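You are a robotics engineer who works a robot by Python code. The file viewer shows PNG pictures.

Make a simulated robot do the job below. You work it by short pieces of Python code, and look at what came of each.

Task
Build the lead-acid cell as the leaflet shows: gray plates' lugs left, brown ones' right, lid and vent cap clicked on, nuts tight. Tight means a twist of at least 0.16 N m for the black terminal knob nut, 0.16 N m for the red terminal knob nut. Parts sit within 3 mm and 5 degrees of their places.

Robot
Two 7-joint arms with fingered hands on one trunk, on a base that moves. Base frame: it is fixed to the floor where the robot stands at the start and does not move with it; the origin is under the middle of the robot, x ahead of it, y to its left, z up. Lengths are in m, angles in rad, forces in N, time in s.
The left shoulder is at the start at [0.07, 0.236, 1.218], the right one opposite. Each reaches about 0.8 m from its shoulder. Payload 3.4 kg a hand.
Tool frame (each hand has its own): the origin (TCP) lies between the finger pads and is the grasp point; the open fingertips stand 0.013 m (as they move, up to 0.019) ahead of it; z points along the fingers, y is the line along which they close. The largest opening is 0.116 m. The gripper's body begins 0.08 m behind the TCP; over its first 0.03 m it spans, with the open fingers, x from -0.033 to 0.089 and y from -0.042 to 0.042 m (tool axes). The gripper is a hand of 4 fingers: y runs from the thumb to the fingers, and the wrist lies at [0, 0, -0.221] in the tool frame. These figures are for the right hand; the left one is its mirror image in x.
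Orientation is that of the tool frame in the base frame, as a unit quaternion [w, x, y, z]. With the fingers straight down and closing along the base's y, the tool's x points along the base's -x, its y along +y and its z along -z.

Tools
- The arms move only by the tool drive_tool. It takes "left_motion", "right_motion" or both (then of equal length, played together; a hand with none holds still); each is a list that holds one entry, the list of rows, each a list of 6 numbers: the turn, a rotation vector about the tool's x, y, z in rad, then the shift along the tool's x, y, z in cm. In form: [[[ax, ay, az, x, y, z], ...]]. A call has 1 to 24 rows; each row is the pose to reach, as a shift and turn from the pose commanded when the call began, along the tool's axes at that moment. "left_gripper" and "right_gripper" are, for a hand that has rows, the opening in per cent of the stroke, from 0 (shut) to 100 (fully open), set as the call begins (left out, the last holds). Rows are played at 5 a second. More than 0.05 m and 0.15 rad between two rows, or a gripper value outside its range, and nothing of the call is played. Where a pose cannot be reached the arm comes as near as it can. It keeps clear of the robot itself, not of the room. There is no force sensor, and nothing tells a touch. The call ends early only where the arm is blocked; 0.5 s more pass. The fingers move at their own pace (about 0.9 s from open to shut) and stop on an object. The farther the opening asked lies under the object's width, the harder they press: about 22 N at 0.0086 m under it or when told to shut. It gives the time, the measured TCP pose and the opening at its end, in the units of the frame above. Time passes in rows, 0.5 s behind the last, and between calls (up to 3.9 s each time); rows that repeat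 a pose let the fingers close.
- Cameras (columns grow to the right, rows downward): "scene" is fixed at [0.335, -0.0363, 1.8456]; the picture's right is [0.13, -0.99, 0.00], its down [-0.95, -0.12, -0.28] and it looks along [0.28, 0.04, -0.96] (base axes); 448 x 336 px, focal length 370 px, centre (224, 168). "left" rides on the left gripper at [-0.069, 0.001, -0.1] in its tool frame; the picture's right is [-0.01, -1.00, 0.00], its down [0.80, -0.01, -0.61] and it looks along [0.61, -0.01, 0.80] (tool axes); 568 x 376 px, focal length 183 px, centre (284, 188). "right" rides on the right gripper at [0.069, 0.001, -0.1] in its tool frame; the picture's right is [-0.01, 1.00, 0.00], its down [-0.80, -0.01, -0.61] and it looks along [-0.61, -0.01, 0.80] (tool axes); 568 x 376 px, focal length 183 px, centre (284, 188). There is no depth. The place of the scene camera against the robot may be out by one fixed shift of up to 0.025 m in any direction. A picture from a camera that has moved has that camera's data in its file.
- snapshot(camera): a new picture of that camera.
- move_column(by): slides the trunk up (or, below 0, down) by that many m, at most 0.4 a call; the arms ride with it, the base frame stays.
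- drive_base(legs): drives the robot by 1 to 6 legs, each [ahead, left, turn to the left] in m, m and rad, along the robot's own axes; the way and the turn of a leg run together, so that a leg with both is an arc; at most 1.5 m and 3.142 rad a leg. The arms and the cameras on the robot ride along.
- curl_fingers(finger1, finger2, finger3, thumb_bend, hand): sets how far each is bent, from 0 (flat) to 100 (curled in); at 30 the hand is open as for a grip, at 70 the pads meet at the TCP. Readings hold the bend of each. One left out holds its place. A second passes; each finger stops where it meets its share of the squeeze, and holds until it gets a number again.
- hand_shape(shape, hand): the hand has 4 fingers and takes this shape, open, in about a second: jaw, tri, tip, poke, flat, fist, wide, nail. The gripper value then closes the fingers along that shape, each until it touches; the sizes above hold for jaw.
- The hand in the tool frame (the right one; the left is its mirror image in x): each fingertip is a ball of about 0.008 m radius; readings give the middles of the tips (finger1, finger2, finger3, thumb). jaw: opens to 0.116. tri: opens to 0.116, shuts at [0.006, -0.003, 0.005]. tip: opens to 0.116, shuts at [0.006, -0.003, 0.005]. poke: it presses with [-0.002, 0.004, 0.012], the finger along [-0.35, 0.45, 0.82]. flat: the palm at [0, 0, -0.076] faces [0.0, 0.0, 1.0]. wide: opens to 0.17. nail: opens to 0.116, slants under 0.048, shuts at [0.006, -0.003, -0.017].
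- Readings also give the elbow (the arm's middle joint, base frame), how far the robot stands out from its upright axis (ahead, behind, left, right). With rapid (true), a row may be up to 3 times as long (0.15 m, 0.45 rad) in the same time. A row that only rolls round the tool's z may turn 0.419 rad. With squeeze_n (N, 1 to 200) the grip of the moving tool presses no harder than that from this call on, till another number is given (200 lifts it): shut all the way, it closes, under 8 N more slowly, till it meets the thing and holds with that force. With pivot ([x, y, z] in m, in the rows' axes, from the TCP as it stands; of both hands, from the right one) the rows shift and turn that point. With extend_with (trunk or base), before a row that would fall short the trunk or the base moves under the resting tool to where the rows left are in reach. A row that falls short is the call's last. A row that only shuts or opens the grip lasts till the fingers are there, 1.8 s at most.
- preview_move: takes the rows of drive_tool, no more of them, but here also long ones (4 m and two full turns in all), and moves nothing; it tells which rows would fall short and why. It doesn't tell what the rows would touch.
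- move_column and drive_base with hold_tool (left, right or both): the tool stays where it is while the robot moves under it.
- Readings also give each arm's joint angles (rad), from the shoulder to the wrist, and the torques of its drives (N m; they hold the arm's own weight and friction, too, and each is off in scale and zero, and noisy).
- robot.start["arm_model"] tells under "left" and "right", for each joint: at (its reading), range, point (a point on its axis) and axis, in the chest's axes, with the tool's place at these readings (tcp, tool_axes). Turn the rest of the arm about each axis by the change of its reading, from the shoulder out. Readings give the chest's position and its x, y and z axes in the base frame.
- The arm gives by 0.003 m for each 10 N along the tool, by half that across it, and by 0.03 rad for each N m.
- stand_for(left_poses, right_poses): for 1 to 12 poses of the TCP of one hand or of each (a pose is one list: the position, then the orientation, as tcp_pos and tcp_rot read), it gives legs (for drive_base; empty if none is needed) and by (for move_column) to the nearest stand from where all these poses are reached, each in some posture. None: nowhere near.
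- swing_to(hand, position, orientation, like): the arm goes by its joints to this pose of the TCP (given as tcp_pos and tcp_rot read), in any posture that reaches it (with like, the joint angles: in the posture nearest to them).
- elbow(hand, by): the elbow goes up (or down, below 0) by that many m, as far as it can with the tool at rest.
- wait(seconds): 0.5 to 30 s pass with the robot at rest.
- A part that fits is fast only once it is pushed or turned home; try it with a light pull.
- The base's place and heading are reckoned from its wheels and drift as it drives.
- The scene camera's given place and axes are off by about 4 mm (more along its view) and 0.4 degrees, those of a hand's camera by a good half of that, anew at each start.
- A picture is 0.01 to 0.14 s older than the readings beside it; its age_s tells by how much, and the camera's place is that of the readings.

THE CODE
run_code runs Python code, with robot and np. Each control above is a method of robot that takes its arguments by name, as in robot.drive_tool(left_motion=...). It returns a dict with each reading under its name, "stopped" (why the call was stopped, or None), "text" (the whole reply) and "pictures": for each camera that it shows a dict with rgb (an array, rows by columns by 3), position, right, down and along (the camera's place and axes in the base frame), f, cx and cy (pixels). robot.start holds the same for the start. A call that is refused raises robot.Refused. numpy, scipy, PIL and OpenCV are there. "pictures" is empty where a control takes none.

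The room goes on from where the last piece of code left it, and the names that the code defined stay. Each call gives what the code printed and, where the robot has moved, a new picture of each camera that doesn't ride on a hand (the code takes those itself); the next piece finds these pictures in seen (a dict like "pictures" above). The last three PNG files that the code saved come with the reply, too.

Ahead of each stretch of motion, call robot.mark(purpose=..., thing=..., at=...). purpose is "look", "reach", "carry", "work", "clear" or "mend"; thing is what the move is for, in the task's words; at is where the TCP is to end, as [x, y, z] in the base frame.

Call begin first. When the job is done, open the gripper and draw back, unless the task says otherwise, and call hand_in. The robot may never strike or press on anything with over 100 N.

Request:
begin()

```text
The code runs in /workdir/runs/start0.
time_s: 0.0
left_tcp_pos: [0.4374, 0.0904, 1.1127]
left_tcp_rot: [-0.001, 0.0, 1.0, 0.0]
left_finger_gap: 0.1163
left_shape: jaw
left_bend: [30.0, 30.0, 30.0, 30.0]
left_fingertips: [[-0.0194, 0.0653, 0.0049], [0.0193, 0.0665, 0.0045], [0.0192, -0.066, 0.005], [-0.0184, -0.0663, 0.005]]
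left_joint angles: [1.719, 0.569, -1.381, 1.777, -1.391, 1.806, -0.33]
left_joint torques: [11.62, -0.43, 5.94, -1.42, 0.04, -0.05, 0.04]
left_elbow: [0.3098, 0.3581, 1.2596]
right_tcp_pos: [0.3914, -0.2031, 1.1291]
right_tcp_rot: [0.0, 0.0, 1.0, 0.0]
right_finger_gap: 0.116
right_shape: jaw
right_bend: [30.0, 30.0, 30.0, 30.0]
right_fingertips: [[0.0195, 0.0653, 0.0053], [-0.0188, 0.0666, 0.0049], [-0.0188, -0.0655, 0.0049], [0.0192, -0.0655, 0.0047]]
right_joint angles: [1.485, 0.93, -1.028, 2.063, -1.382, 2.011, 2.731]
right_joint torques: [12.18, 0.68, 5.55, -0.62, 0.0, 0.16, -0.02]
right_elbow: [0.2547, -0.4404, 1.2174]
trunk travel left (down, up): [-0.725, 0.215]
robot x, y, heading: [0.0012, 0.0005, -0.002]
stands out: [0.533, 0.263, 0.425, 0.514]
chest position: [0.0036, -0.0004, 1.2186]
chest axes: [[1.0, 0.0, -0.0028], [0.0, 1.0, 0.0005], [0.0028, -0.0005, 1.0]]
at 0 s; pictures: scene
```

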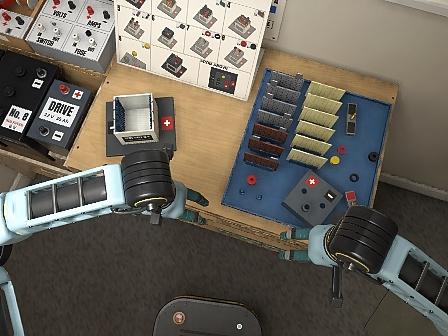

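```python
from PIL import Image
import json
print(robot.start.keys())
print(json.dumps(robot.start['arm_model'],default=lambda o: np.array(o).tolist()))
def save(p,name,s=2):
    im=Image.fromarray(np.array(p['rgb']).astype(np.uint8))
    im=im.resize((int(im.width*s),int(im.height*s)),Image.LANCZOS); im.save(name)
P={}
for c in ['scene','left','right']:
    r=robot.snapshot(camera=c)
    p=r['pictures'][c]; P[c]=p
    print({k:v for k,v in p.items() if k!='rgb'})
    save(p,c+'.png',3 if c=='scene' else 2.5)
print(r['text'])
```

```text
dict_keys(['stopped', 'text', 'time_s', 'left_tcp_pos', 'left_tcp_rot', 'left_finger_gap', 'left_shape', 'left_bend', 'left_fingertips', 'left_joint angles', 'left_joint torques', 'left_elbow', 'right_tcp_pos', 'right_tcp_rot', 'right_finger_gap', 'right_shape', 'right_bend', 'right_fingertips', 'right_joint angles', 'right_joint torques', 'right_elbow', 'trunk travel left (down, up)', 'robot x, y, heading', 'stands out', 'chest position', 'chest axes', 'pictures', 'arm_model'])
{"left": {"at": [1.71897, 0.5695, -1.38038, 1.77692, -1.39033, 1.80676, -0.32987], "range": [[-1.15192, 2.96706], [-0.40143, 2.56563], [-2.56563, 2.56563], [0.03491, 2.51327], [-2.86234, 2.86234], [-2.00713, 2.00713], [-3.00197, 3.00197]], "point": [[0.0666, 0.1697, 0.0002], [0.0666, 0.2366, 0.0002], [0.1349, 0.2809, 0.0105], [0.3085, 0.3604, 0.0424], [0.3653, 0.2814, 0.0704], [0.4301, 0.0916, 0.119], [0.4304, 0.0916, 0.064]], "axis": [[0.0, -1.0, 0.0005], [-0.1504, 0.0005, 0.9886], [-0.8326, -0.5393, -0.1264], [0.2486, -0.1598, -0.9553], [-0.3142, 0.9197, -0.2356], [0.946, 0.3242, 0.0041], [-0.0044, 0.0004, 1.0]], "slides": [false, false, false, false, false, false, false], "tcp": [0.4311, 0.0915, -0.1024], "tool_axes": [[-1.0, -0.0004, -0.0044], [-0.0004, 1.0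, -0.0004], [0.0044, -0.0004, -1.0]]}, "right": {"at": [1.48615, 0.93026, -1.02817, 2.06298, -1.38282, 2.01027, 2.73161], "range": [[-1.15192, 2.96706], [-0.40143, 2.56563], [-2.56563, 2.56563], [0.03491, 2.51327], [-2.86234, 2.86234], [-2.00713, 2.00713], [-3.00197, 3.00197]], "point": [[0.0666, -0.1686, 0.0004], [0.0666, -0.2355, 0.0004], [0.1155, -0.3013, -0.0036], [0.2503, -0.4402, 0.0003], [0.3101, -0.3729, 0.0467], [0.3841, -0.2016, 0.1348], [0.3844, -0.2016, 0.0798]], "axis": [[0.0, -1.0, 0.0005], [-0.0818, -0.0005, -0.9967], [0.5956, -0.8018, -0.0485], [-0.3427, -0.3082, 0.8875], [0.3589, 0.8301, 0.4268], [-0.9169, 0.399, -0.005], [0.0052, -0.0006, -1.0]], "slides": [false, false, false, false, false, false, false], "tcp": [0.3853, -0.2017, -0.0866], "tool_axes": [[-1.0, 0.0004, -0.0052], [0.0004, 1.0, -0.0005], [0.0052, -0.0006, -1.0]]}}
{'position': array([ 0.335 , -0.0363,  1.8456]), 'right': array([ 0.1292, -0.9916,  0.    ]), 'down': array([-0.9527, -0.1241, -0.2776]), 'along': array([ 0.2752,  0.0359, -0.9607]), 'f': 369.6, 'cx': 224.0, 'cy': 168.0, 'age_s': 0.063}
{'position': array([0.5062, 0.0908, 1.2121]), 'right': array([ 9.9e-03, -1.0e+00,  2.0e-04]), 'down': array([-0.793 , -0.0077,  0.6091]), 'along': array([-0.6091, -0.0062, -0.7931]), 'f': 183.4, 'cx': 284.0, 'cy': 188.0, 'age_s': 0.023}
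{'position': array([ 0.3228, -0.2012,  1.2294]), 'right': array([0.0087, 1.    , 0.0024]), 'down': array([ 0.795 , -0.0084,  0.6067]), 'along': array([ 0.6066, -0.0034, -0.795 ]), 'f': 183.4, 'cx': 284.0, 'cy': 188.0, 'age_s': 0.046}
taken
at 0 s; pictures: scene.png, left.png, right.png
```

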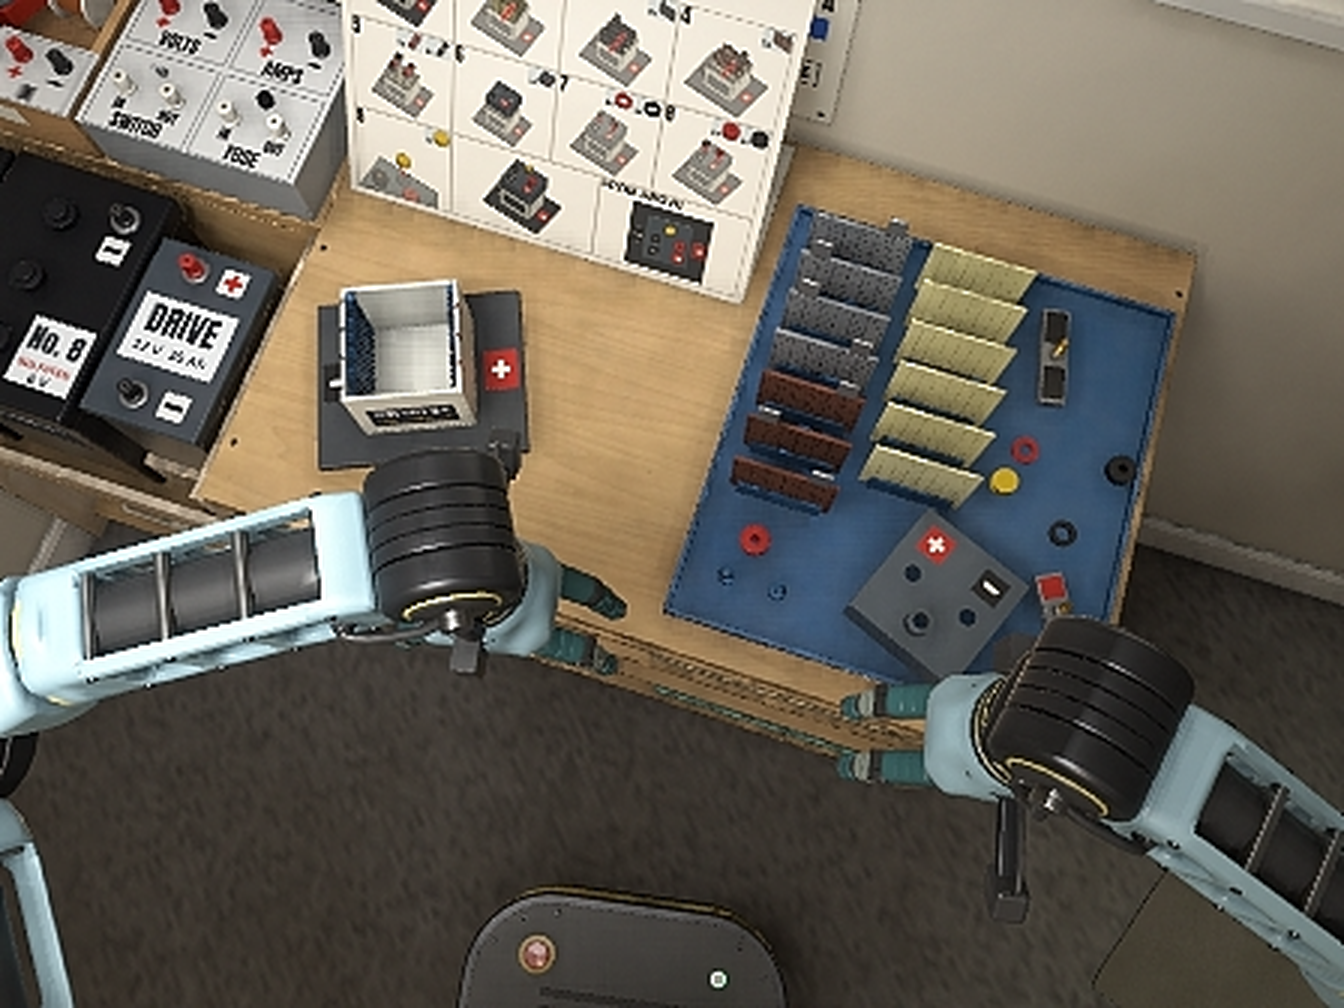

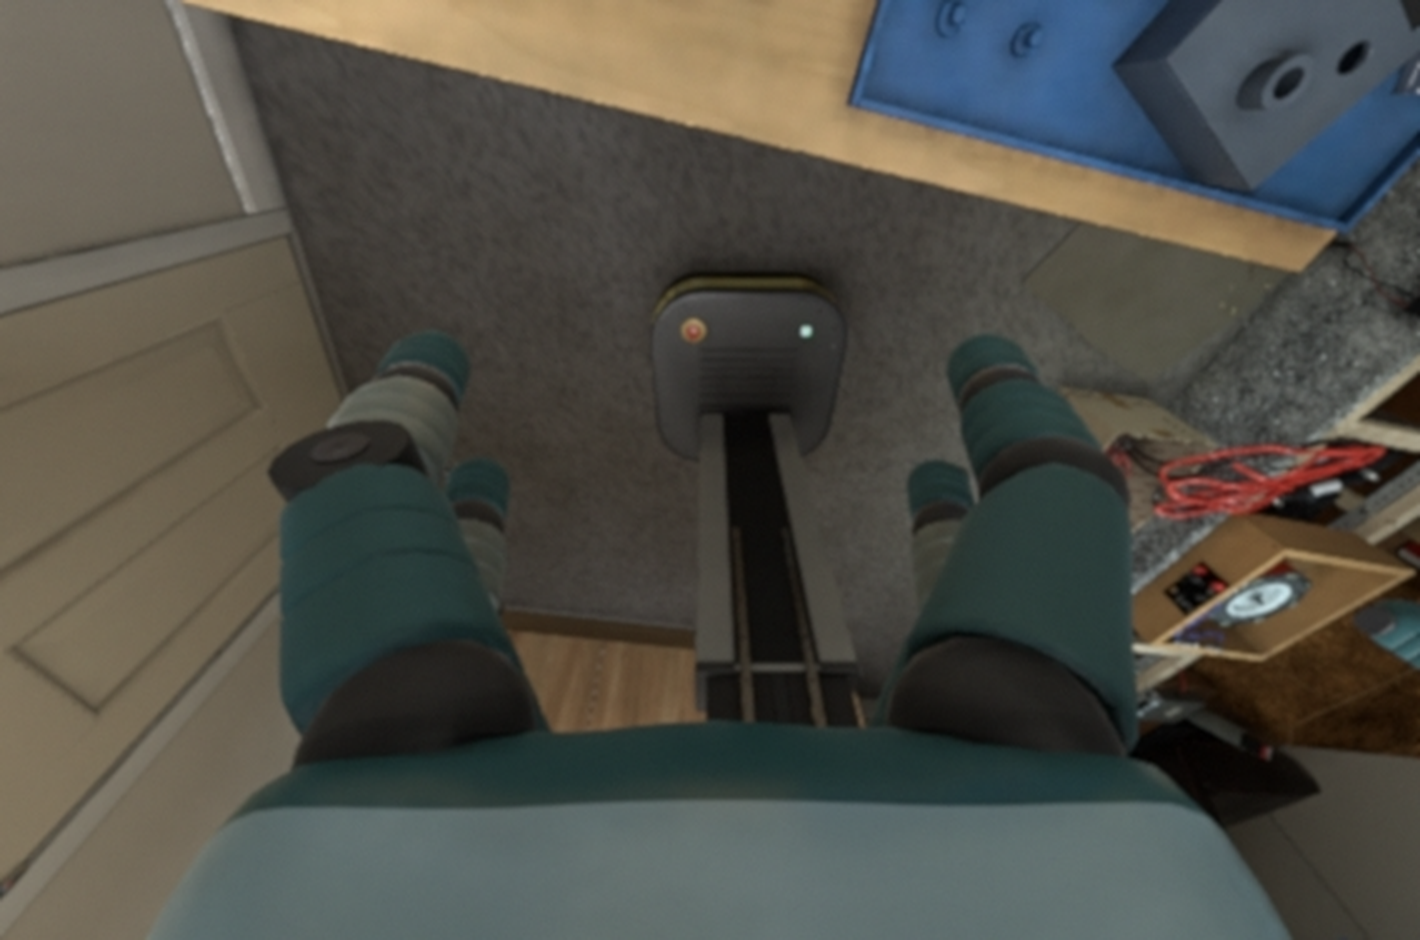

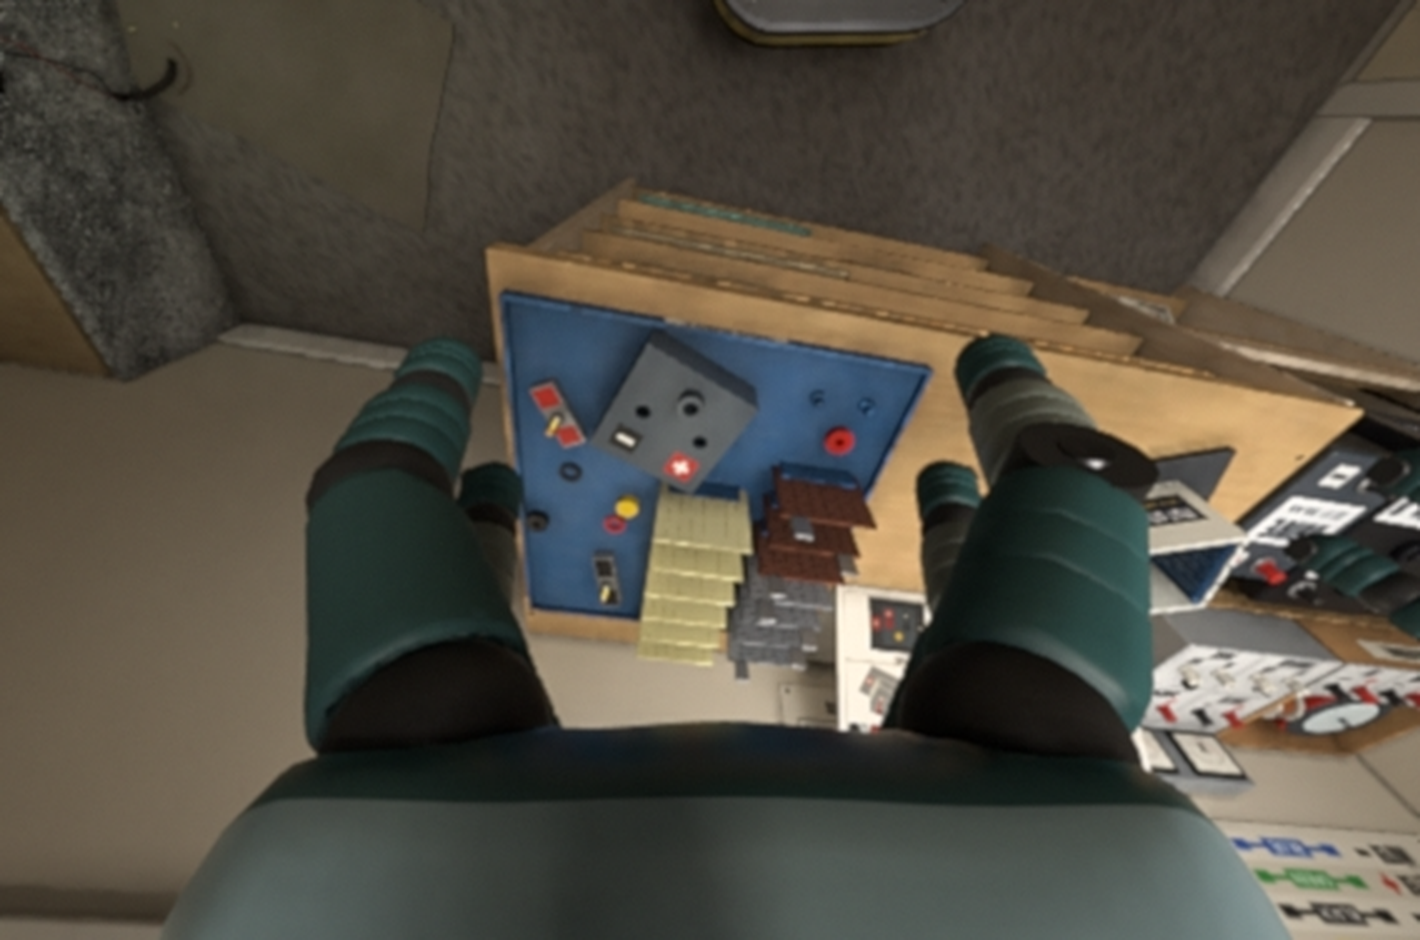

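```python
import cv2
def avg(cam,n=6):
    ims=[];
    for i in range(n):
        p=robot.snapshot(camera=cam)['pictures'][cam]; ims.append(np.array(p['rgb']).astype(float))
    p=dict(p); p['rgb']=np.mean(ims,0); 
    return p,ims
def crop(p,box,name,s=8):
    a=np.clip(np.array(p['rgb']),0,255).astype(np.uint8)
    im=Image.fromarray(a).crop(box); im=im.resize((int(im.width*s),int(im.height*s)),Image.BICUBIC); im.save(name)
S0,ims=avg('scene',4)
print(np.abs(ims[0]-ims[1]).mean())
crop(S0,(105,0,290,110),'a.png',8)
crop(S0,(90,80,190,170),'b.png',11)
crop(S0,(215,55,405,240),'c.png',7)
```

```text
0.7885465384070295
at 0 s; pictures: a.png, b.png, c.png
```

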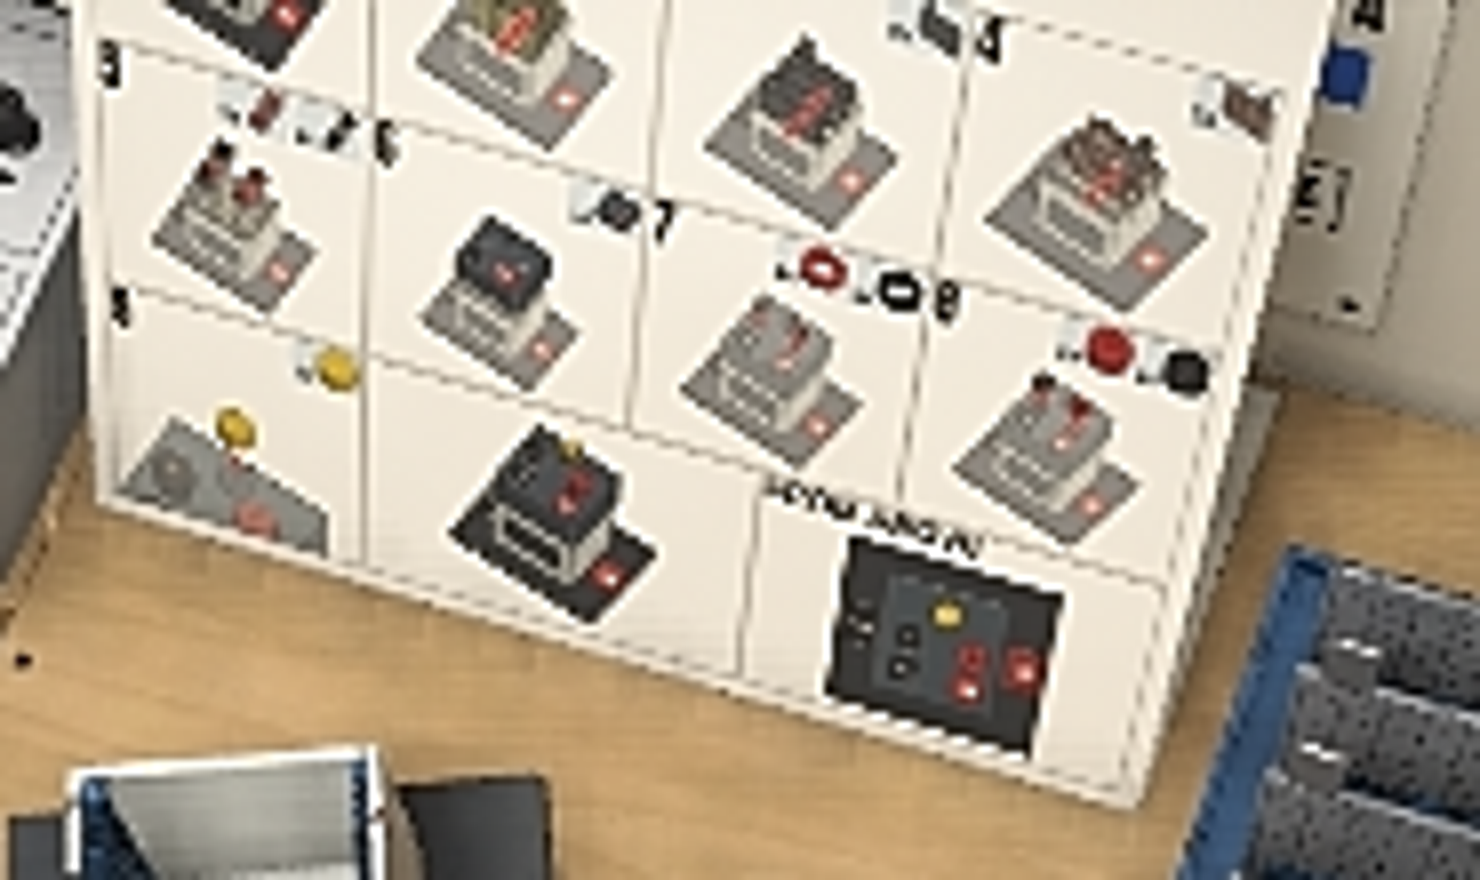

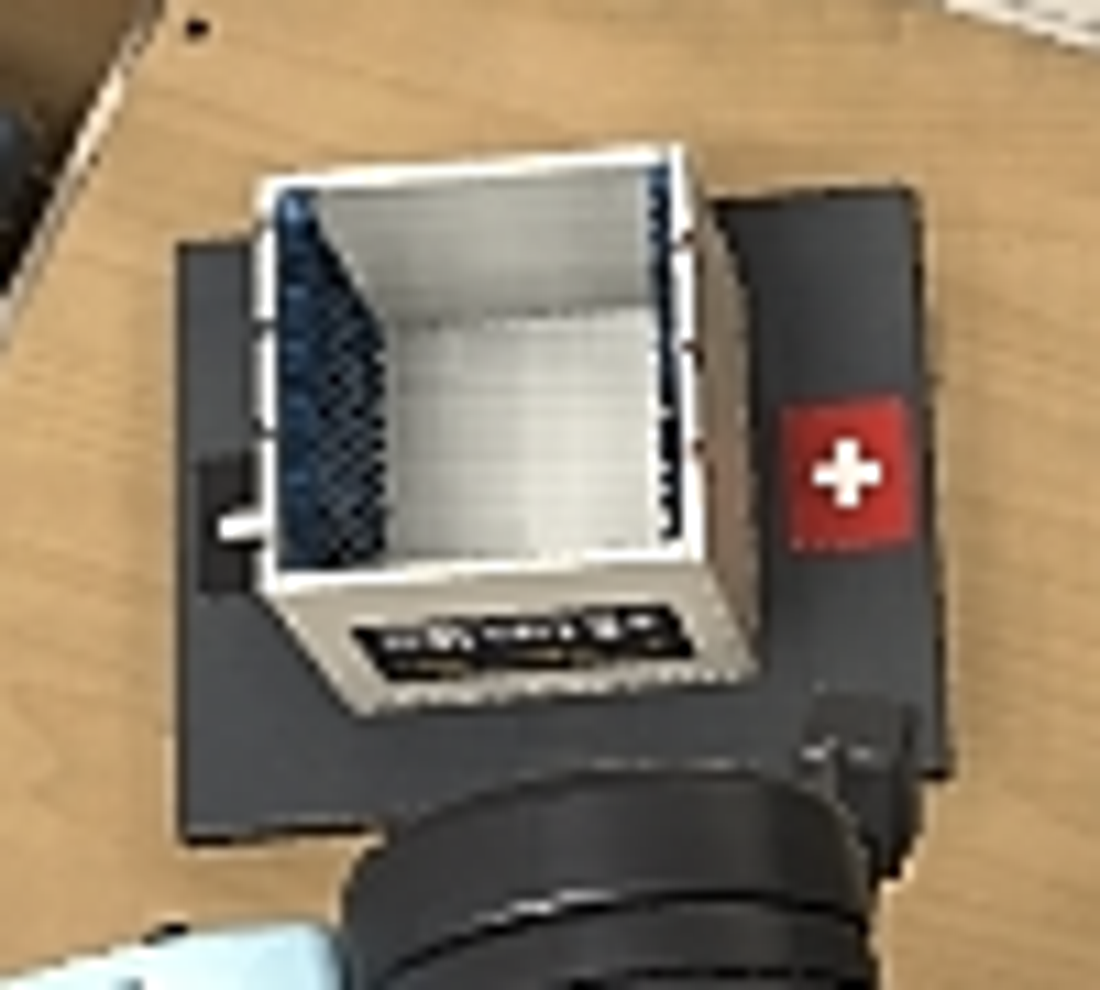

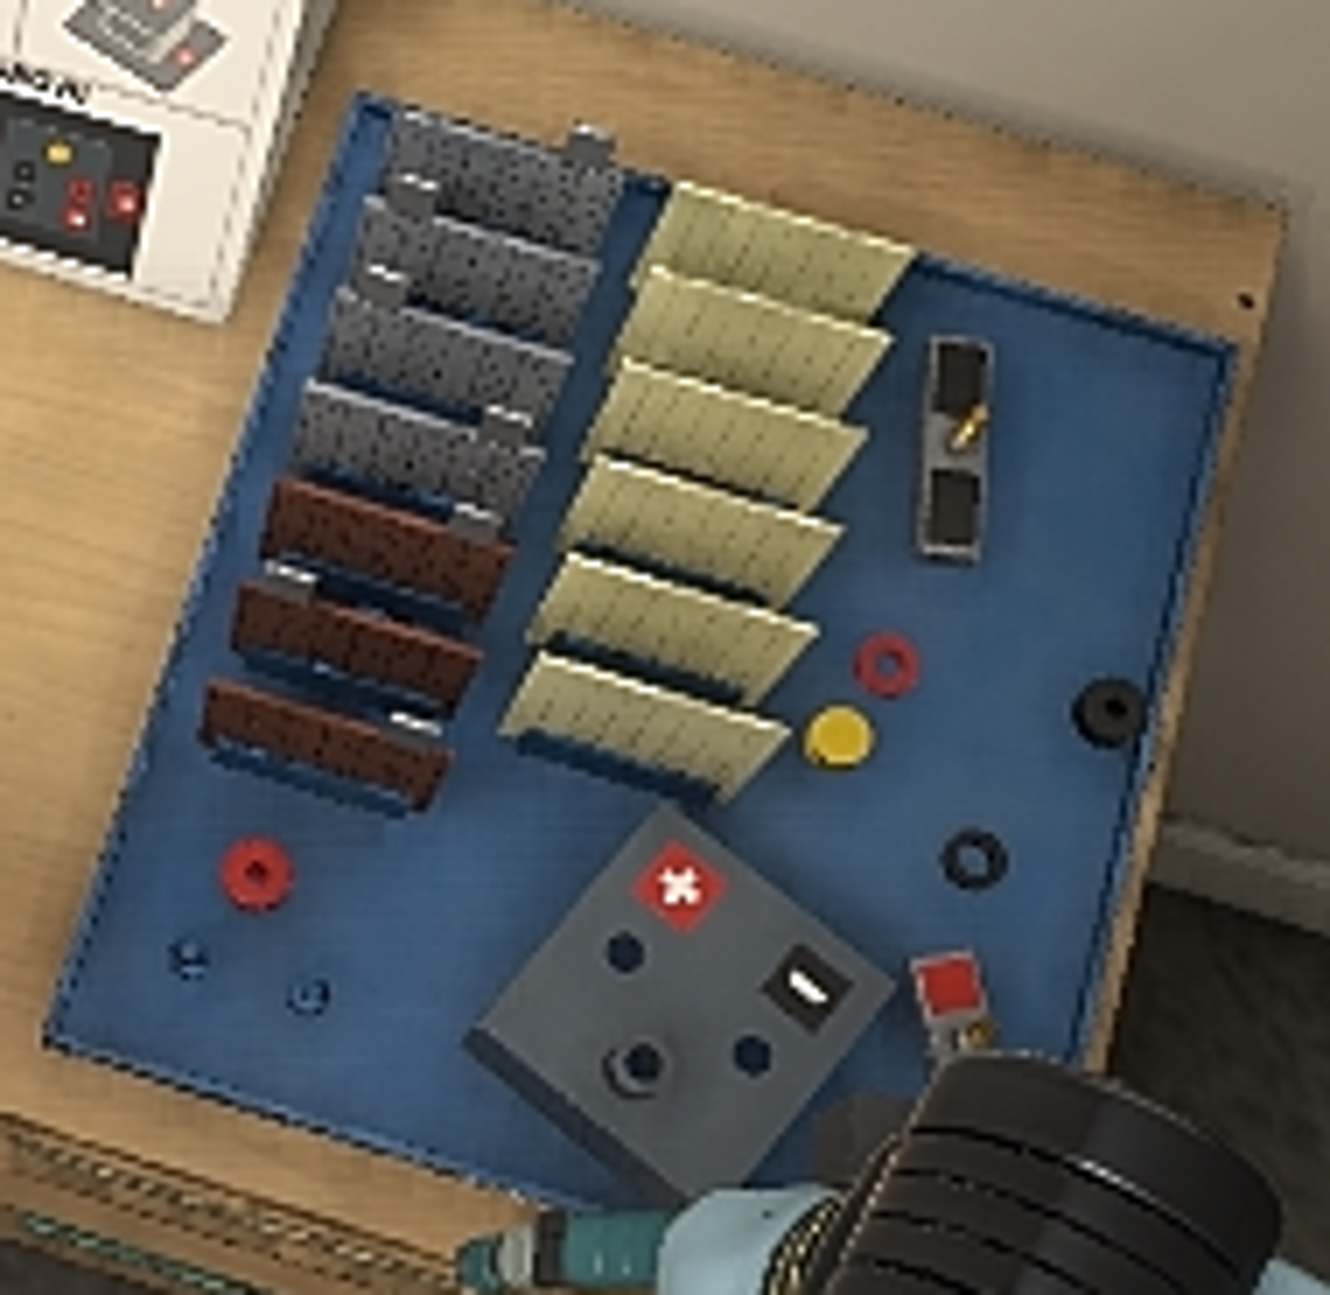

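```python
from scipy.spatial.transform import Rotation as Rot
np.set_printoptions(precision=4,suppress=True,linewidth=160)
def ray(p,u,v):
    d=np.array(p['along'])+np.array(p['right'])*(u-p['cx'])/p['f']+np.array(p['down'])*(v-p['cy'])/p['f']
    return np.array(p['position']),d/np.linalg.norm(d)
def onz(p,u,v,z):
    o,d=ray(p,u,v); return o+d*(z-o[2])/d[2]
def proj(p,X):
    d=np.array(X)-np.array(p['position'])
    z=d@np.array(p['along'])
    return np.stack([p['cx']+p['f']*(d@np.array(p['right']))/z,p['cy']+p['f']*(d@np.array(p['down']))/z],-1)
def tri(obs):
    A=np.zeros((3,3));b=np.zeros(3)
    for p,u,v in obs:
        o,d=ray(p,u,v);M=np.eye(3)-np.outer(d,d);A+=M;b+=M@o
    X=np.linalg.solve(A,b)
    return X,[np.round(proj(p,X)-[u,v],1) for p,u,v in obs]
R0,_=avg('right',4);L0,_=avg('left',4)
def sc(x,y): return (S0,215+x/7,55+y/7)
def rc(x,y): return (R0,x/2.5,y/2.5)
def lc(x,y): return (L0,x/2.5,y/2.5)
print('rednut',tri([sc(257,875),rc(839,441)]))
print('peg1',tri([sc(190,957),rc(868,406),lc(953,17)]))
print('peg2',tri([sc(310,996),rc(818,399),lc(1028,38)]))
print('peg1',tri([rc(868,406),lc(953,17)]))
print('peg2',tri([rc(818,399),lc(1028,38)]))
print('tray corner',tri([sc(45,1040),rc(931,368),lc(850,103)]),tri([rc(931,368),lc(850,103)]))
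print('table corner',tri([rc(487,250),lc(1300,271)]))
print('yellow',tri([sc(838,735),rc(627,507)]))
print('lid+',tri([sc(680,886),rc(680,467)]))
print('lid-',tri([sc(806,988),rc(624,438)]))
print('blk nut',tri([sc(1112,710),rc(537,521)]))
print('blk wash',tri([sc(975,858),rc(570,471)]))
crop(R0,(190,100,400,290),'a.png',7)
crop(R0,(320,160,568,330),'b.png',6)
crop(L0,(330,0,568,120),'c.png',6)
```

```text
rednut (array([ 0.5938, -0.0747,  0.8353]), [array([-2.3,  1.7]), array([-2.4,  2.1])])
peg1 (array([ 0.5551, -0.0522,  0.8342]), [array([-2.3,  2.5]), array([-2.7,  2.9]), array([-0.1, -0.2])])
peg2 (array([ 0.547 , -0.1017,  0.8317]), [array([-2.2,  2.1]), array([-2.4,  2.5]), array([ 0. , -0.4])])
peg1 (array([ 0.5508, -0.0493,  0.8354]), [array([-1. ,  1.6]), array([-2.6,  3.7])])
peg2 (array([ 0.5431, -0.0986,  0.8334]), [array([-0.8,  1.4]), array([-2.5,  3. ])])
tray corner (array([ 0.5149, -0.    ,  0.8336]), [array([-2. ,  2.4]), array([-2.4,  2.9]), array([ 0.4, -0.2])]) (array([0.5115, 0.0023, 0.8328]), [array([-1.1,  1.3]), array([-1.6,  2.5])])
table corner (array([ 0.4096, -0.3874,  0.8175]), [array([-0.6,  1.6]), array([-2.5,  1.3])])
yellow (array([ 0.6951, -0.3094,  0.8159]), [array([-2.,  0.]), array([-1.8,  0.4])])
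lid+ (array([ 0.6107, -0.2401,  0.8504]), [array([-2.4,  0.5]), array([-2.4,  0.9])])
lid- (array([ 0.5798, -0.2953,  0.8397]), [array([-2.1,  0.1]), array([-2.1,  0.5])])
blk nut (array([ 0.7264, -0.4282,  0.8045]), [array([-1.5, -0.3]), array([-1.4,  0. ])])
blk wash (array([ 0.6581, -0.3769,  0.7902]), [array([-1.7, -0.3]), array([-1.6,  0.1])])
at 0 s; pictures: a.png, b.png, c.png
```

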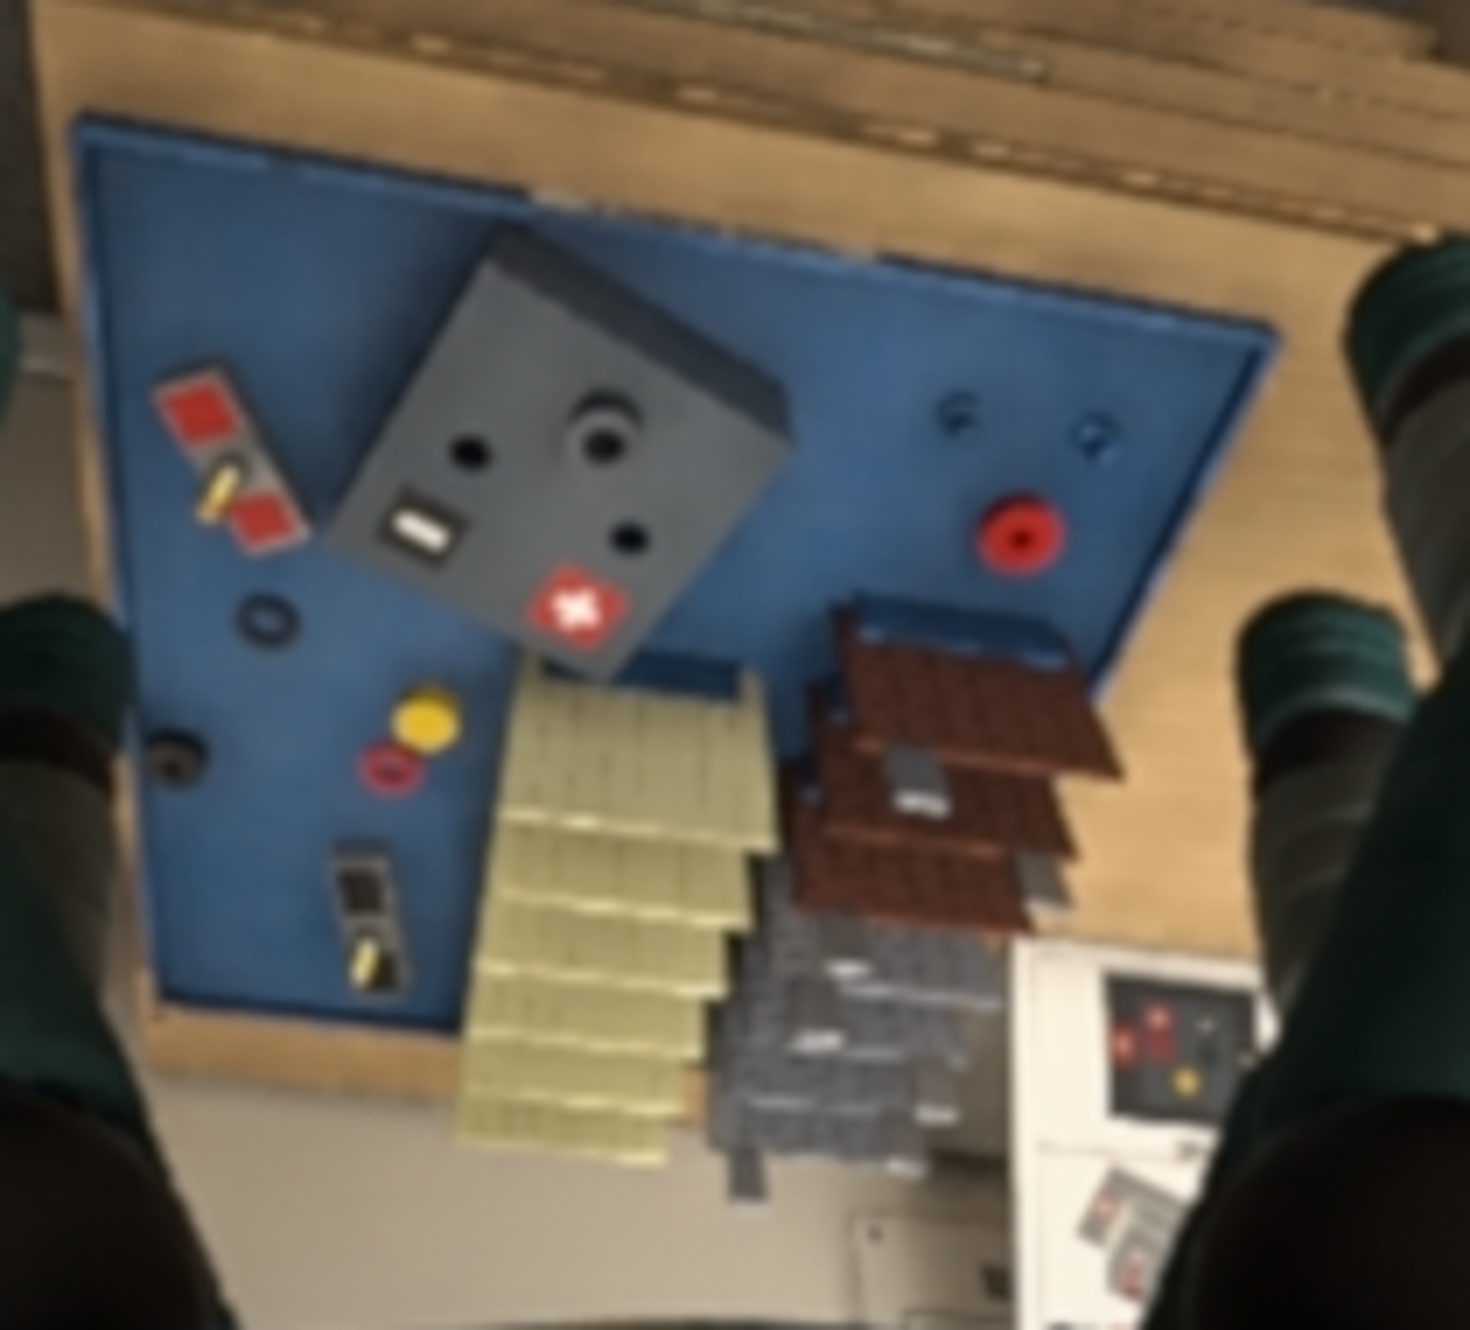

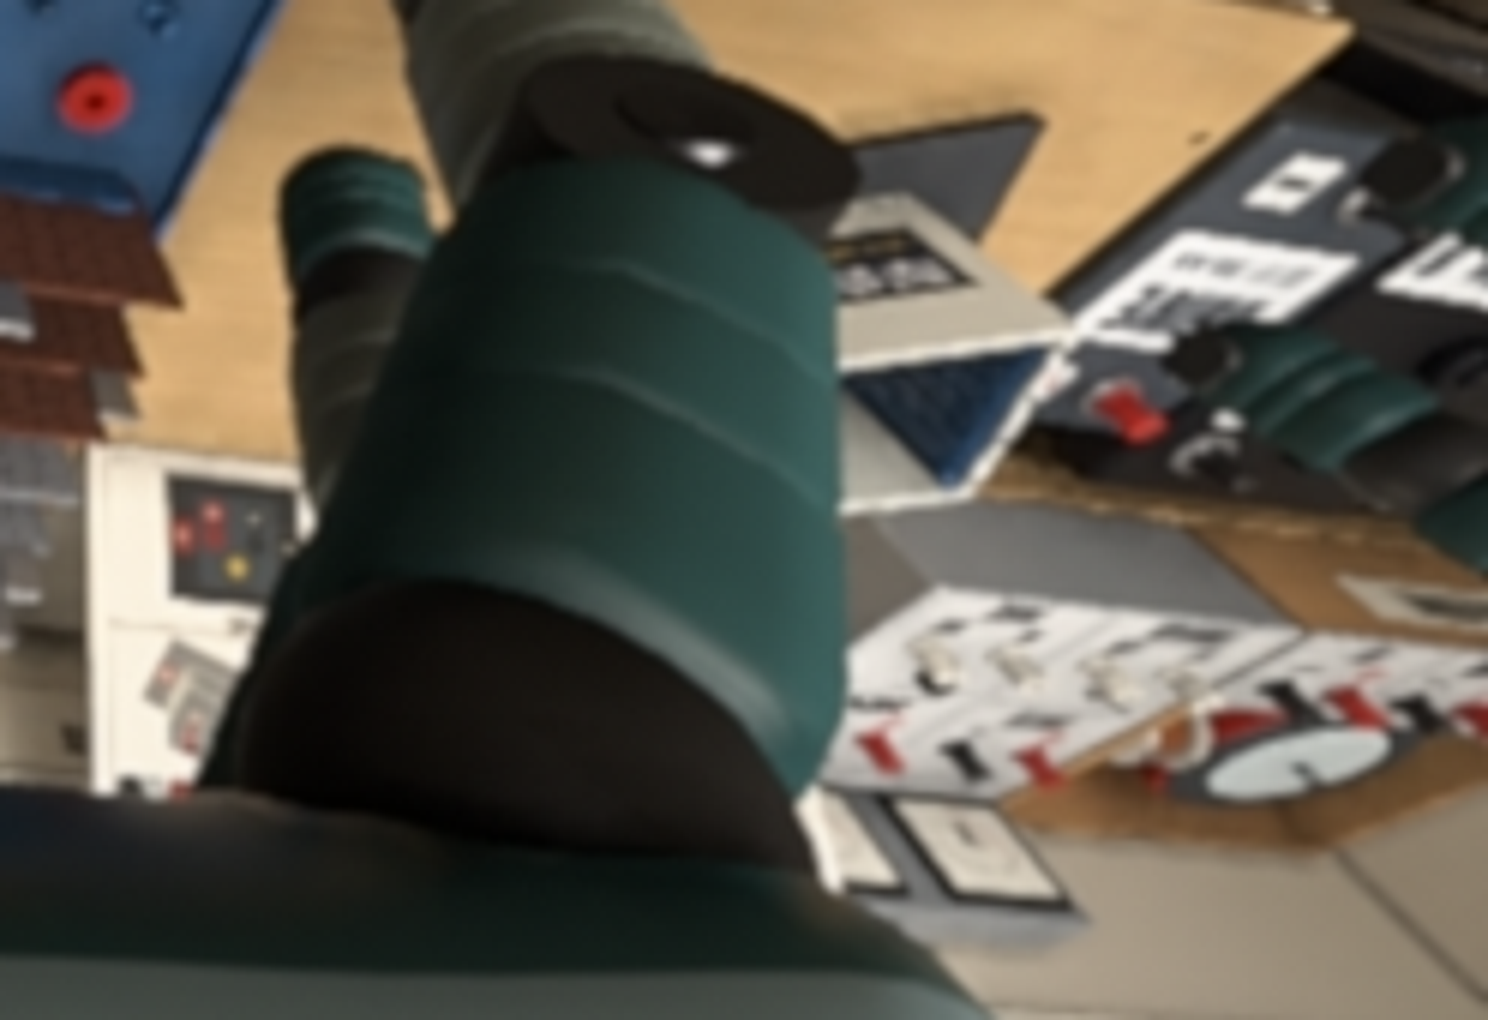

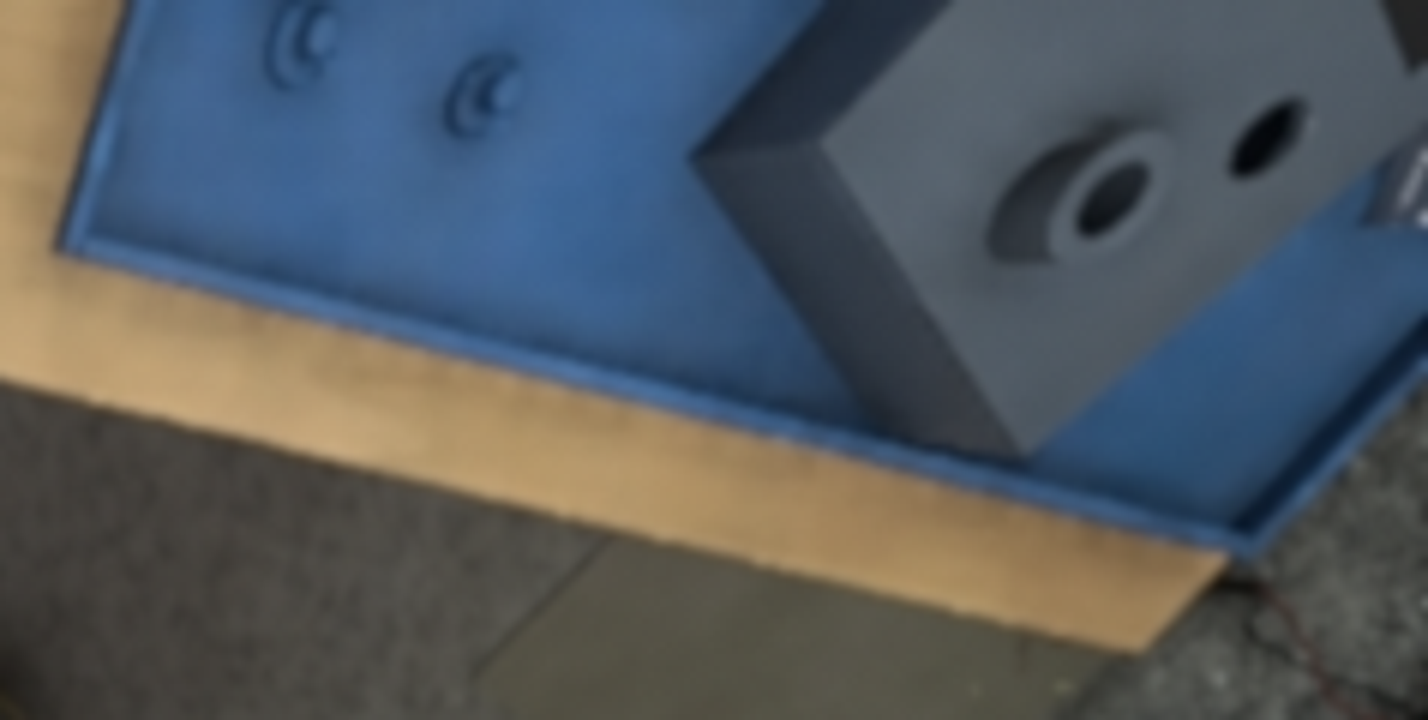

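```python
def s3(x,y,z): return onz(S0,x/3,y/3,z)
for n,(x,y,z) in dict(tabFL=(192,497,.82),tabBR=(1197,255,.82),tabfront=(640,642,.82),trayFL=(664,612,.83),trayBL=(800,206,.83),trayBR=(1177,313,.83),
   baseFL=(320,468,.83),baseBL=(320,305,.83),baseBR=(521,291,.83),leafL=(352,190,.82),leafR=(742,302,.82),robotbase=(560,886,.25),robotbase2=(560,886,.1),
   caseBotFL=(369,435,.83),caseBotFR=(477,424,.83)).items():
    print(n,s3(x,y,z))
for z in (.9,.92,.94):
    print(z,[onz(S0,90+x/11,80+y/11,z) for x,y in [(258,180),(683,142),(706,556),(262,592)]])
for z in (.9,.92):
    print(z,'sep',[onz(S0,215+x/7,55+y/7,z) for x,y in [(540,652),(792,732),(676,183),(918,252)]])
    print(z,'pl',[onz(S0,215+x/7,55+y/7,z) for x,y in [(210,682),(457,752),(395,110),(625,178)]])
# robot base in left cam
print('base front',onz(L0,750/2.5,277/2.5,.2),onz(R0,840/2.5,45/2.5,.2), tri([(L0,750/2.5,277/2.5),(R0,840/2.5,45/2.5)]))
print('cab',onz(R0,632/2.5,180/2.5,0),onz(R0,985/2.5,245/2.5,0))
print('table front R', onz(R0,487/2.5,250/2.5,.82),onz(R0,1362/2.5,410/2.5,.82))
print(robot.start['text'])
```

```text
tabFL [0.5759 0.462  0.82  ]
tabBR [ 0.9633 -0.4995  0.82  ]
tabfront [0.4926 0.0143 0.82  ]
trayFL [ 0.5216 -0.0045  0.83  ]
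trayBL [ 0.961  -0.0881  0.83  ]
trayBR [ 0.8892 -0.475   0.83  ]
baseFL [0.6179 0.3422 0.83  ]
baseBL [0.7867 0.3795 0.83  ]
baseBR [0.8282 0.1817 0.83  ]
leafL [0.9253 0.379  0.82  ]
leafR [ 0.8499 -0.0409  0.82  ]
robotbase [0.2352 0.1046 0.25  ]
robotbase2 [0.2258 0.1179 0.1   ]
caseBotFL [0.6571 0.3024 0.83  ]
caseBotFR [0.6818 0.2004 0.83  ]
0.9 [array([0.7742, 0.3355, 0.9   ]), array([0.7989, 0.2293, 0.9   ]), array([0.6872, 0.2028, 0.9   ]), array([0.6635, 0.3106, 0.9   ])]
0.92 [array([0.7649, 0.3276, 0.92  ]), array([0.7891, 0.2237, 0.92  ]), array([0.6797, 0.1977, 0.92  ]), array([0.6565, 0.3032, 0.92  ])]
0.94 [array([0.7556, 0.3197, 0.94  ]), array([0.7793, 0.2181, 0.94  ]), array([0.6723, 0.1927, 0.94  ]), array([0.6496, 0.2959, 0.94  ])]
0.9 sep [array([ 0.6851, -0.1765,  0.9   ]), array([ 0.6653, -0.2748,  0.9   ]), array([ 0.8944, -0.2157,  0.9   ]), array([ 0.8758, -0.3148,  0.9   ])]
0.9 pl [array([ 0.6565, -0.0515,  0.9   ]), array([ 0.6407, -0.1482,  0.9   ]), array([ 0.913 , -0.0988,  0.9   ]), array([ 0.8939, -0.1949,  0.9   ])]
0.92 sep [array([ 0.6777, -0.1736,  0.92  ]), array([ 0.6583, -0.2697,  0.92  ]), array([ 0.8825, -0.2119,  0.92  ]), array([ 0.8644, -0.3089,  0.92  ])]
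0.92 pl [array([ 0.6497, -0.0511,  0.92  ]), array([ 0.6342, -0.1459,  0.92  ]), array([ 0.9008, -0.0975,  0.92  ]), array([ 0.8821, -0.1915,  0.92  ])]
base front [0.2415 0.0038 0.2   ] [0.2258 0.0173 0.2   ] (array([0.2357, 0.0095, 0.2121]), [array([-1. ,  1.8]), array([-1.6,  2.9])])
cab [ 0.4294 -0.3766  0.    ] [0.5725 0.4753 0.    ]
table front R [ 0.406  -0.3841  0.82  ] [0.5648 0.4661 0.82  ]
time_s: 0.0
left_tcp_pos: [0.4374, 0.0904, 1.1127]
left_tcp_rot: [-0.001, 0.0, 1.0, 0.0]
left_finger_gap: 0.1163
left_shape: jaw
left_bend: [30.0, 30.0, 30.0, 30.0]
left_fingertips: [[-0.0194, 0.0653, 0.0049], [0.0193, 0.0665, 0.0045], [0.0192, -0.066, 0.005], [-0.0184, -0.0663, 0.005]]
left_joint angles: [1.719, 0.569, -1.381, 1.777, -1.391, 1.806, -0.33]
left_joint torques: [11.62, -0.43, 5.94, -1.42, 0.04, -0.05, 0.04]
left_elbow: [0.3098, 0.3581, 1.2596]
right_tcp_pos: [0.3914, -0.2031, 1.1291]
right_tcp_rot: [0.0, 0.0, 1.0, 0.0]
right_finger_gap: 0.116
right_shape: jaw
right_bend: [30.0, 30.0, 30.0, 30.0]
right_fingertips: [[0.0195, 0.0653, 0.0053], [-0.0188, 0.0666, 0.0049], [-0.0188, -0.0655, 0.0049], [0.0192, -0.0655, 0.0047]]
right_joint angles: [1.485, 0.93, -1.028, 2.063, -1.382, 2.011, 2.731]
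right_joint torques: [12.18, 0.68, 5.55, -0.62, 0.0, 0.16, -0.02]
right_elbow: [0.2547, -0.4404, 1.2174]
trunk travel left (down, up): [-0.725, 0.215]
robot x, y, heading: [0.0012, 0.0005, -0.002]
stands out: [0.533, 0.263, 0.425, 0.514]
chest position: [0.0036, -0.0004, 1.2186]
chest axes: [[1.0, 0.0, -0.0028], [0.0, 1.0, 0.0005], [0.0028, -0.0005, 1.0]]
at 0 s; pictures: none, as the robot has not moved
```

```python
from scipy.optimize import least_squares
AM=robot.start['arm_model']
def fk(hand,q,full=False):
    m=AM[hand]; R=np.eye(3); t=np.zeros(3); pts=[]
    for i in range(7):
        a=np.array(m['axis'][i]);a=a/np.linalg.norm(a);p=np.array(m['point'][i])
        pts.append(R@p+t)
        Ri=Rot.from_rotvec(a*(q[i]-m['at'][i])).as_matrix()
        t=R@(p-Ri@p)+t; R=R@Ri
    T=np.array(m['tool_axes']).T
    if full: return R@np.array(m['tcp'])+t,R@T,pts
    return R@np.array(m['tcp'])+t,R@T
def ik(hand,pos,Rm,q0,margin=0.05):
    rg=np.array(AM[hand]['range']); lo=rg[:,0]+margin;hi=rg[:,1]-margin
    def f(q):
        p,R=fk(hand,q); return np.r_[(p-pos)*10,Rot.from_matrix(R@Rm.T).as_rotvec(),1e-3*(q-q0)]
    s=least_squares(f,np.clip(q0,lo+1e-4,hi-1e-4),bounds=(lo,hi),max_nfev=60)
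    return s.x,np.linalg.norm(s.fun[:3])/10,np.linalg.norm(s.fun[3:6])
def Rz(a): return Rot.from_euler('z',a).as_matrix()
DOWN=np.diag([-1.,1,-1])
def Rdown(yaw): return Rz(yaw)@DOWN
q0=np.array(AM['right']['at'])
for el in (0.035,0.3,0.6,1.0):
    q=q0.copy();q[3]=el;p,R,pts=fk('right',q,True);print(el,np.linalg.norm(pts[5]-pts[1]))
# footprint of base
for x,y in [(652,330),(660,300),(690,280),(750,277),(810,280),(838,300),(846,335),(840,400),(657,400)]:
    print(onz(L0,x/2.5,y/2.5,.21),end=' ')
print()
for x,y in [(462,1000),(465,960),(490,915),(530,890),(600,893),(720,908),(765,935),(785,990)]:
    print(s3(x,y,.21),end=' ')
```

```text
0.035 0.5779437082532881
0.3 0.5791279963805077
0.6 0.5682553623358293
1.0 0.5340483615485209
[0.1293 0.2163 0.21  ] [0.1953 0.1948 0.21  ] [0.2369 0.1297 0.21  ] [0.2442 0.0047 0.21  ] [ 0.2394 -0.1211  0.21  ] [ 0.199  -0.1871  0.21  ] [ 0.1221 -0.2189  0.21  ] [-0.0426 -0.2356  0.21  ] [-0.047   0.2158  0.21  ] 
[0.0705 0.2173 0.21  ] [0.1209 0.2224 0.21  ] [0.1825 0.1985 0.21  ] [0.2221 0.1488 0.21  ] [0.2308 0.0514 0.21  ] [ 0.2328 -0.1168  0.21  ] [ 0.206  -0.1825  0.21  ] [ 0.1397 -0.217   0.21  ]
at 0 s; pictures: none, as the robot has not moved
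```

```python
n=np.array([0.983,-0.184]);tt=np.array([0.184,0.983])
T=[('farG',(0.89,-0.145,0.915),79.5),('farGup',(0.89,-0.145,1.02),79.5),('farS',(0.872,-0.26,.92),79.5),('farSup',(0.872,-0.26,1.02),79.5),('bstrap',(0.83,-0.36,.84),0),('bnut',(0.72,-0.42,.84),80),('rstrap',(0.56,-0.37,.84),30),('rnut',(0.594,-0.075,.84),80),('lid',(0.57,-0.25,.85),50),
('case',(0.76,0.27,.93),103),('caseup',(0.76,0.27,1.04),103),('case2',(0.68,0.26,.93),283)]
res=[]
for hd in (-10.5,5,15,25,35,45):
    th=np.radians(hd+10.5); ext=0.125*np.cos(th)+0.11*np.sin(th)+0.125
    for tl in (0.1,0.15,0.2,0.25,0.3):
        c=n*(0.485-0.025-ext)+tt*tl
        Rb=Rz(np.radians(hd)); sh=np.r_[c,1.17]+Rb@[0.0666,-0.2355,0]
        d=[np.linalg.norm(np.array(p)+[0,0,.2215]-sh) for _,p,_ in T]
        res.append((max(d),hd,tl,c,np.round(d,2)))
res.sort(key=lambda r:r[0])
for r in res[:12]: print(r)
```

```text
(np.float64(0.5372552920266038), 45, 0.1, array([0.189 , 0.0664]), array([0.5 , 0.5 , 0.51, 0.52, 0.54, 0.5 , 0.37, 0.22, 0.28, 0.48, 0.49, 0.42]))
(np.float64(0.5421129368909579), 35, 0.1, array([0.1845, 0.0672]), array([0.52, 0.52, 0.53, 0.53, 0.54, 0.49, 0.36, 0.25, 0.27, 0.53, 0.53, 0.46]))
(np.float64(0.5598674944883008), 45, 0.15, array([0.1982, 0.1155]), array([0.5 , 0.5 , 0.53, 0.53, 0.56, 0.53, 0.41, 0.22, 0.31, 0.44, 0.45, 0.38]))
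(np.float64(0.5610574725993667), 35, 0.15, array([0.1937, 0.1164]), array([0.52, 0.52, 0.54, 0.54, 0.56, 0.52, 0.39, 0.24, 0.3 , 0.49, 0.5 , 0.42]))
(np.float64(0.568384704270213), 25, 0.15, array([0.1941, 0.1163]), array([0.54, 0.55, 0.55, 0.56, 0.57, 0.52, 0.38, 0.26, 0.3 , 0.53, 0.54, 0.46]))
(np.float64(0.5757194373853529), 25, 0.1, array([0.1849, 0.0671]), array([0.55, 0.55, 0.55, 0.55, 0.55, 0.49, 0.35, 0.28, 0.28, 0.57, 0.58, 0.51]))
(np.float64(0.5807904566884735), 15, 0.15, array([0.1994, 0.1153]), array([0.57, 0.57, 0.57, 0.58, 0.58, 0.52, 0.38, 0.29, 0.31, 0.57, 0.58, 0.5 ]))
(np.float64(0.5836825025428111), 35, 0.2, array([0.2029, 0.1655]), array([0.52, 0.53, 0.55, 0.56, 0.58, 0.55, 0.43, 0.24, 0.33, 0.45, 0.46, 0.38]))
(np.float64(0.5858845440516617), 45, 0.2, array([0.2074, 0.1647]), array([0.51, 0.51, 0.55, 0.55, 0.59, 0.56, 0.45, 0.24, 0.35, 0.41, 0.42, 0.34]))
(np.float64(0.5877139657487171), 25, 0.2, array([0.2033, 0.1654]), array([0.54, 0.55, 0.56, 0.57, 0.59, 0.55, 0.42, 0.26, 0.32, 0.49, 0.5 , 0.42]))
(np.float64(0.5971389096807838), 15, 0.2, array([0.2086, 0.1644]), array([0.57, 0.57, 0.58, 0.58, 0.6 , 0.55, 0.41, 0.28, 0.33, 0.53, 0.54, 0.46]))
(np.float64(0.6095783501648397), 35, 0.25, array([0.2121, 0.2147]), array([0.53, 0.53, 0.57, 0.57, 0.61, 0.59, 0.47, 0.26, 0.37, 0.42, 0.43, 0.34]))
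at 0 s; pictures: none, as the robot has not moved
```

```python
def Rq(q): return Rot.from_quat([q[1],q[2],q[3],q[0]]).as_matrix()
st=robot.start
for h in ('left','right'):
    X=np.array(st[h+'_tcp_pos'])+np.array(st[h+'_fingertips'])@Rq(st[h+'_tcp_rot']).T
    print(h,X,proj(S0,X))
crop(S0,(170,180,220,230),'a.png',16); crop(S0,(270,220,320,270),'b.png',16)
rng=np.random.default_rng(0)
def check(c,hd,zc=1.17,T=T):
    Rb=Rz(np.radians(hd))
    for nm,p,yaw in T:
        pos=Rb.T@(np.array(p)-np.r_[c,zc]); Rm=Rb.T@Rdown(np.radians(yaw))
        best=None
        for q0 in ([1.3,.6,-.8,1.2,-1.2,1.6,0],[1.0,1.2,-.5,1.2,-1.2,1.6,0],[.5,1.2,-.2,1.5,-1.2,1.6,0]):
          for j7 in (-2,0,2):
            q0=np.array(q0,float);q0[6]=j7
            q,e,er=ik('right',pos,Rm,q0,0.1)
            if best is None or e+er<best[0]-1e-4: best=(e+er,q)
        print(nm,round(best[0],4),np.round(best[1],2))
check((0.187,0.08),30)
```

```text
left [[0.4568 0.1557 1.1078]
 [0.4181 0.1569 1.1082]
 [0.4182 0.0244 1.1077]
 [0.4558 0.0241 1.1077]] [[137.8455 200.0479]
 [133.4549 218.8471]
 [199.1017 227.4444]
 [202.0098 208.8551]]
right [[ 0.3719 -0.1378  1.1238]
 [ 0.4102 -0.1365  1.1242]
 [ 0.4102 -0.2686  1.1242]
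 [ 0.3722 -0.2686  1.1244]] [[279.6635 261.8928]
 [280.7683 241.4115]
 [349.7829 250.4946]
 [349.0992 270.9889]]
farG 0.0 [ 1.17  1.13 -1.06  1.02 -1.79  1.61  0.55]
farGup 0.0 [ 1.42  1.1  -1.04  0.99 -1.85  1.86  0.53]
farS 0.0 [ 1.11  1.33 -1.05  0.97 -1.7   1.58  0.32]
farSup 0.0 [ 1.36  1.29 -0.98  0.93 -1.86  1.85  0.29]
bstrap 0.0 [ 0.85  1.45 -1.15  0.84 -1.43  1.3   1.45]
bnut 0.0 [ 0.89  1.87 -1.55  1.27 -1.16  1.04 -0.01]
rstrap 0.0 [ 0.54  2.33 -1.67  2.01 -1.07  0.55  0.92]
rnut 0.0172 [ 0.15  1.82 -0.7   2.41 -1.8   1.04  1.49]
lid 0.0 [ 0.96  2.32 -1.66  2.34 -1.65  0.9   1.25]
case 0.0 [ 1.34  0.26 -1.18  0.97 -1.94  1.71  0.94]
caseup 0.0 [ 1.6   0.24 -1.27  0.9  -1.74  1.83  0.94]
case2 0.0 [ 1.33  0.42 -1.29  1.43 -1.82  1.71 -1.88]
at 0 s; pictures: a.png, b.png
```

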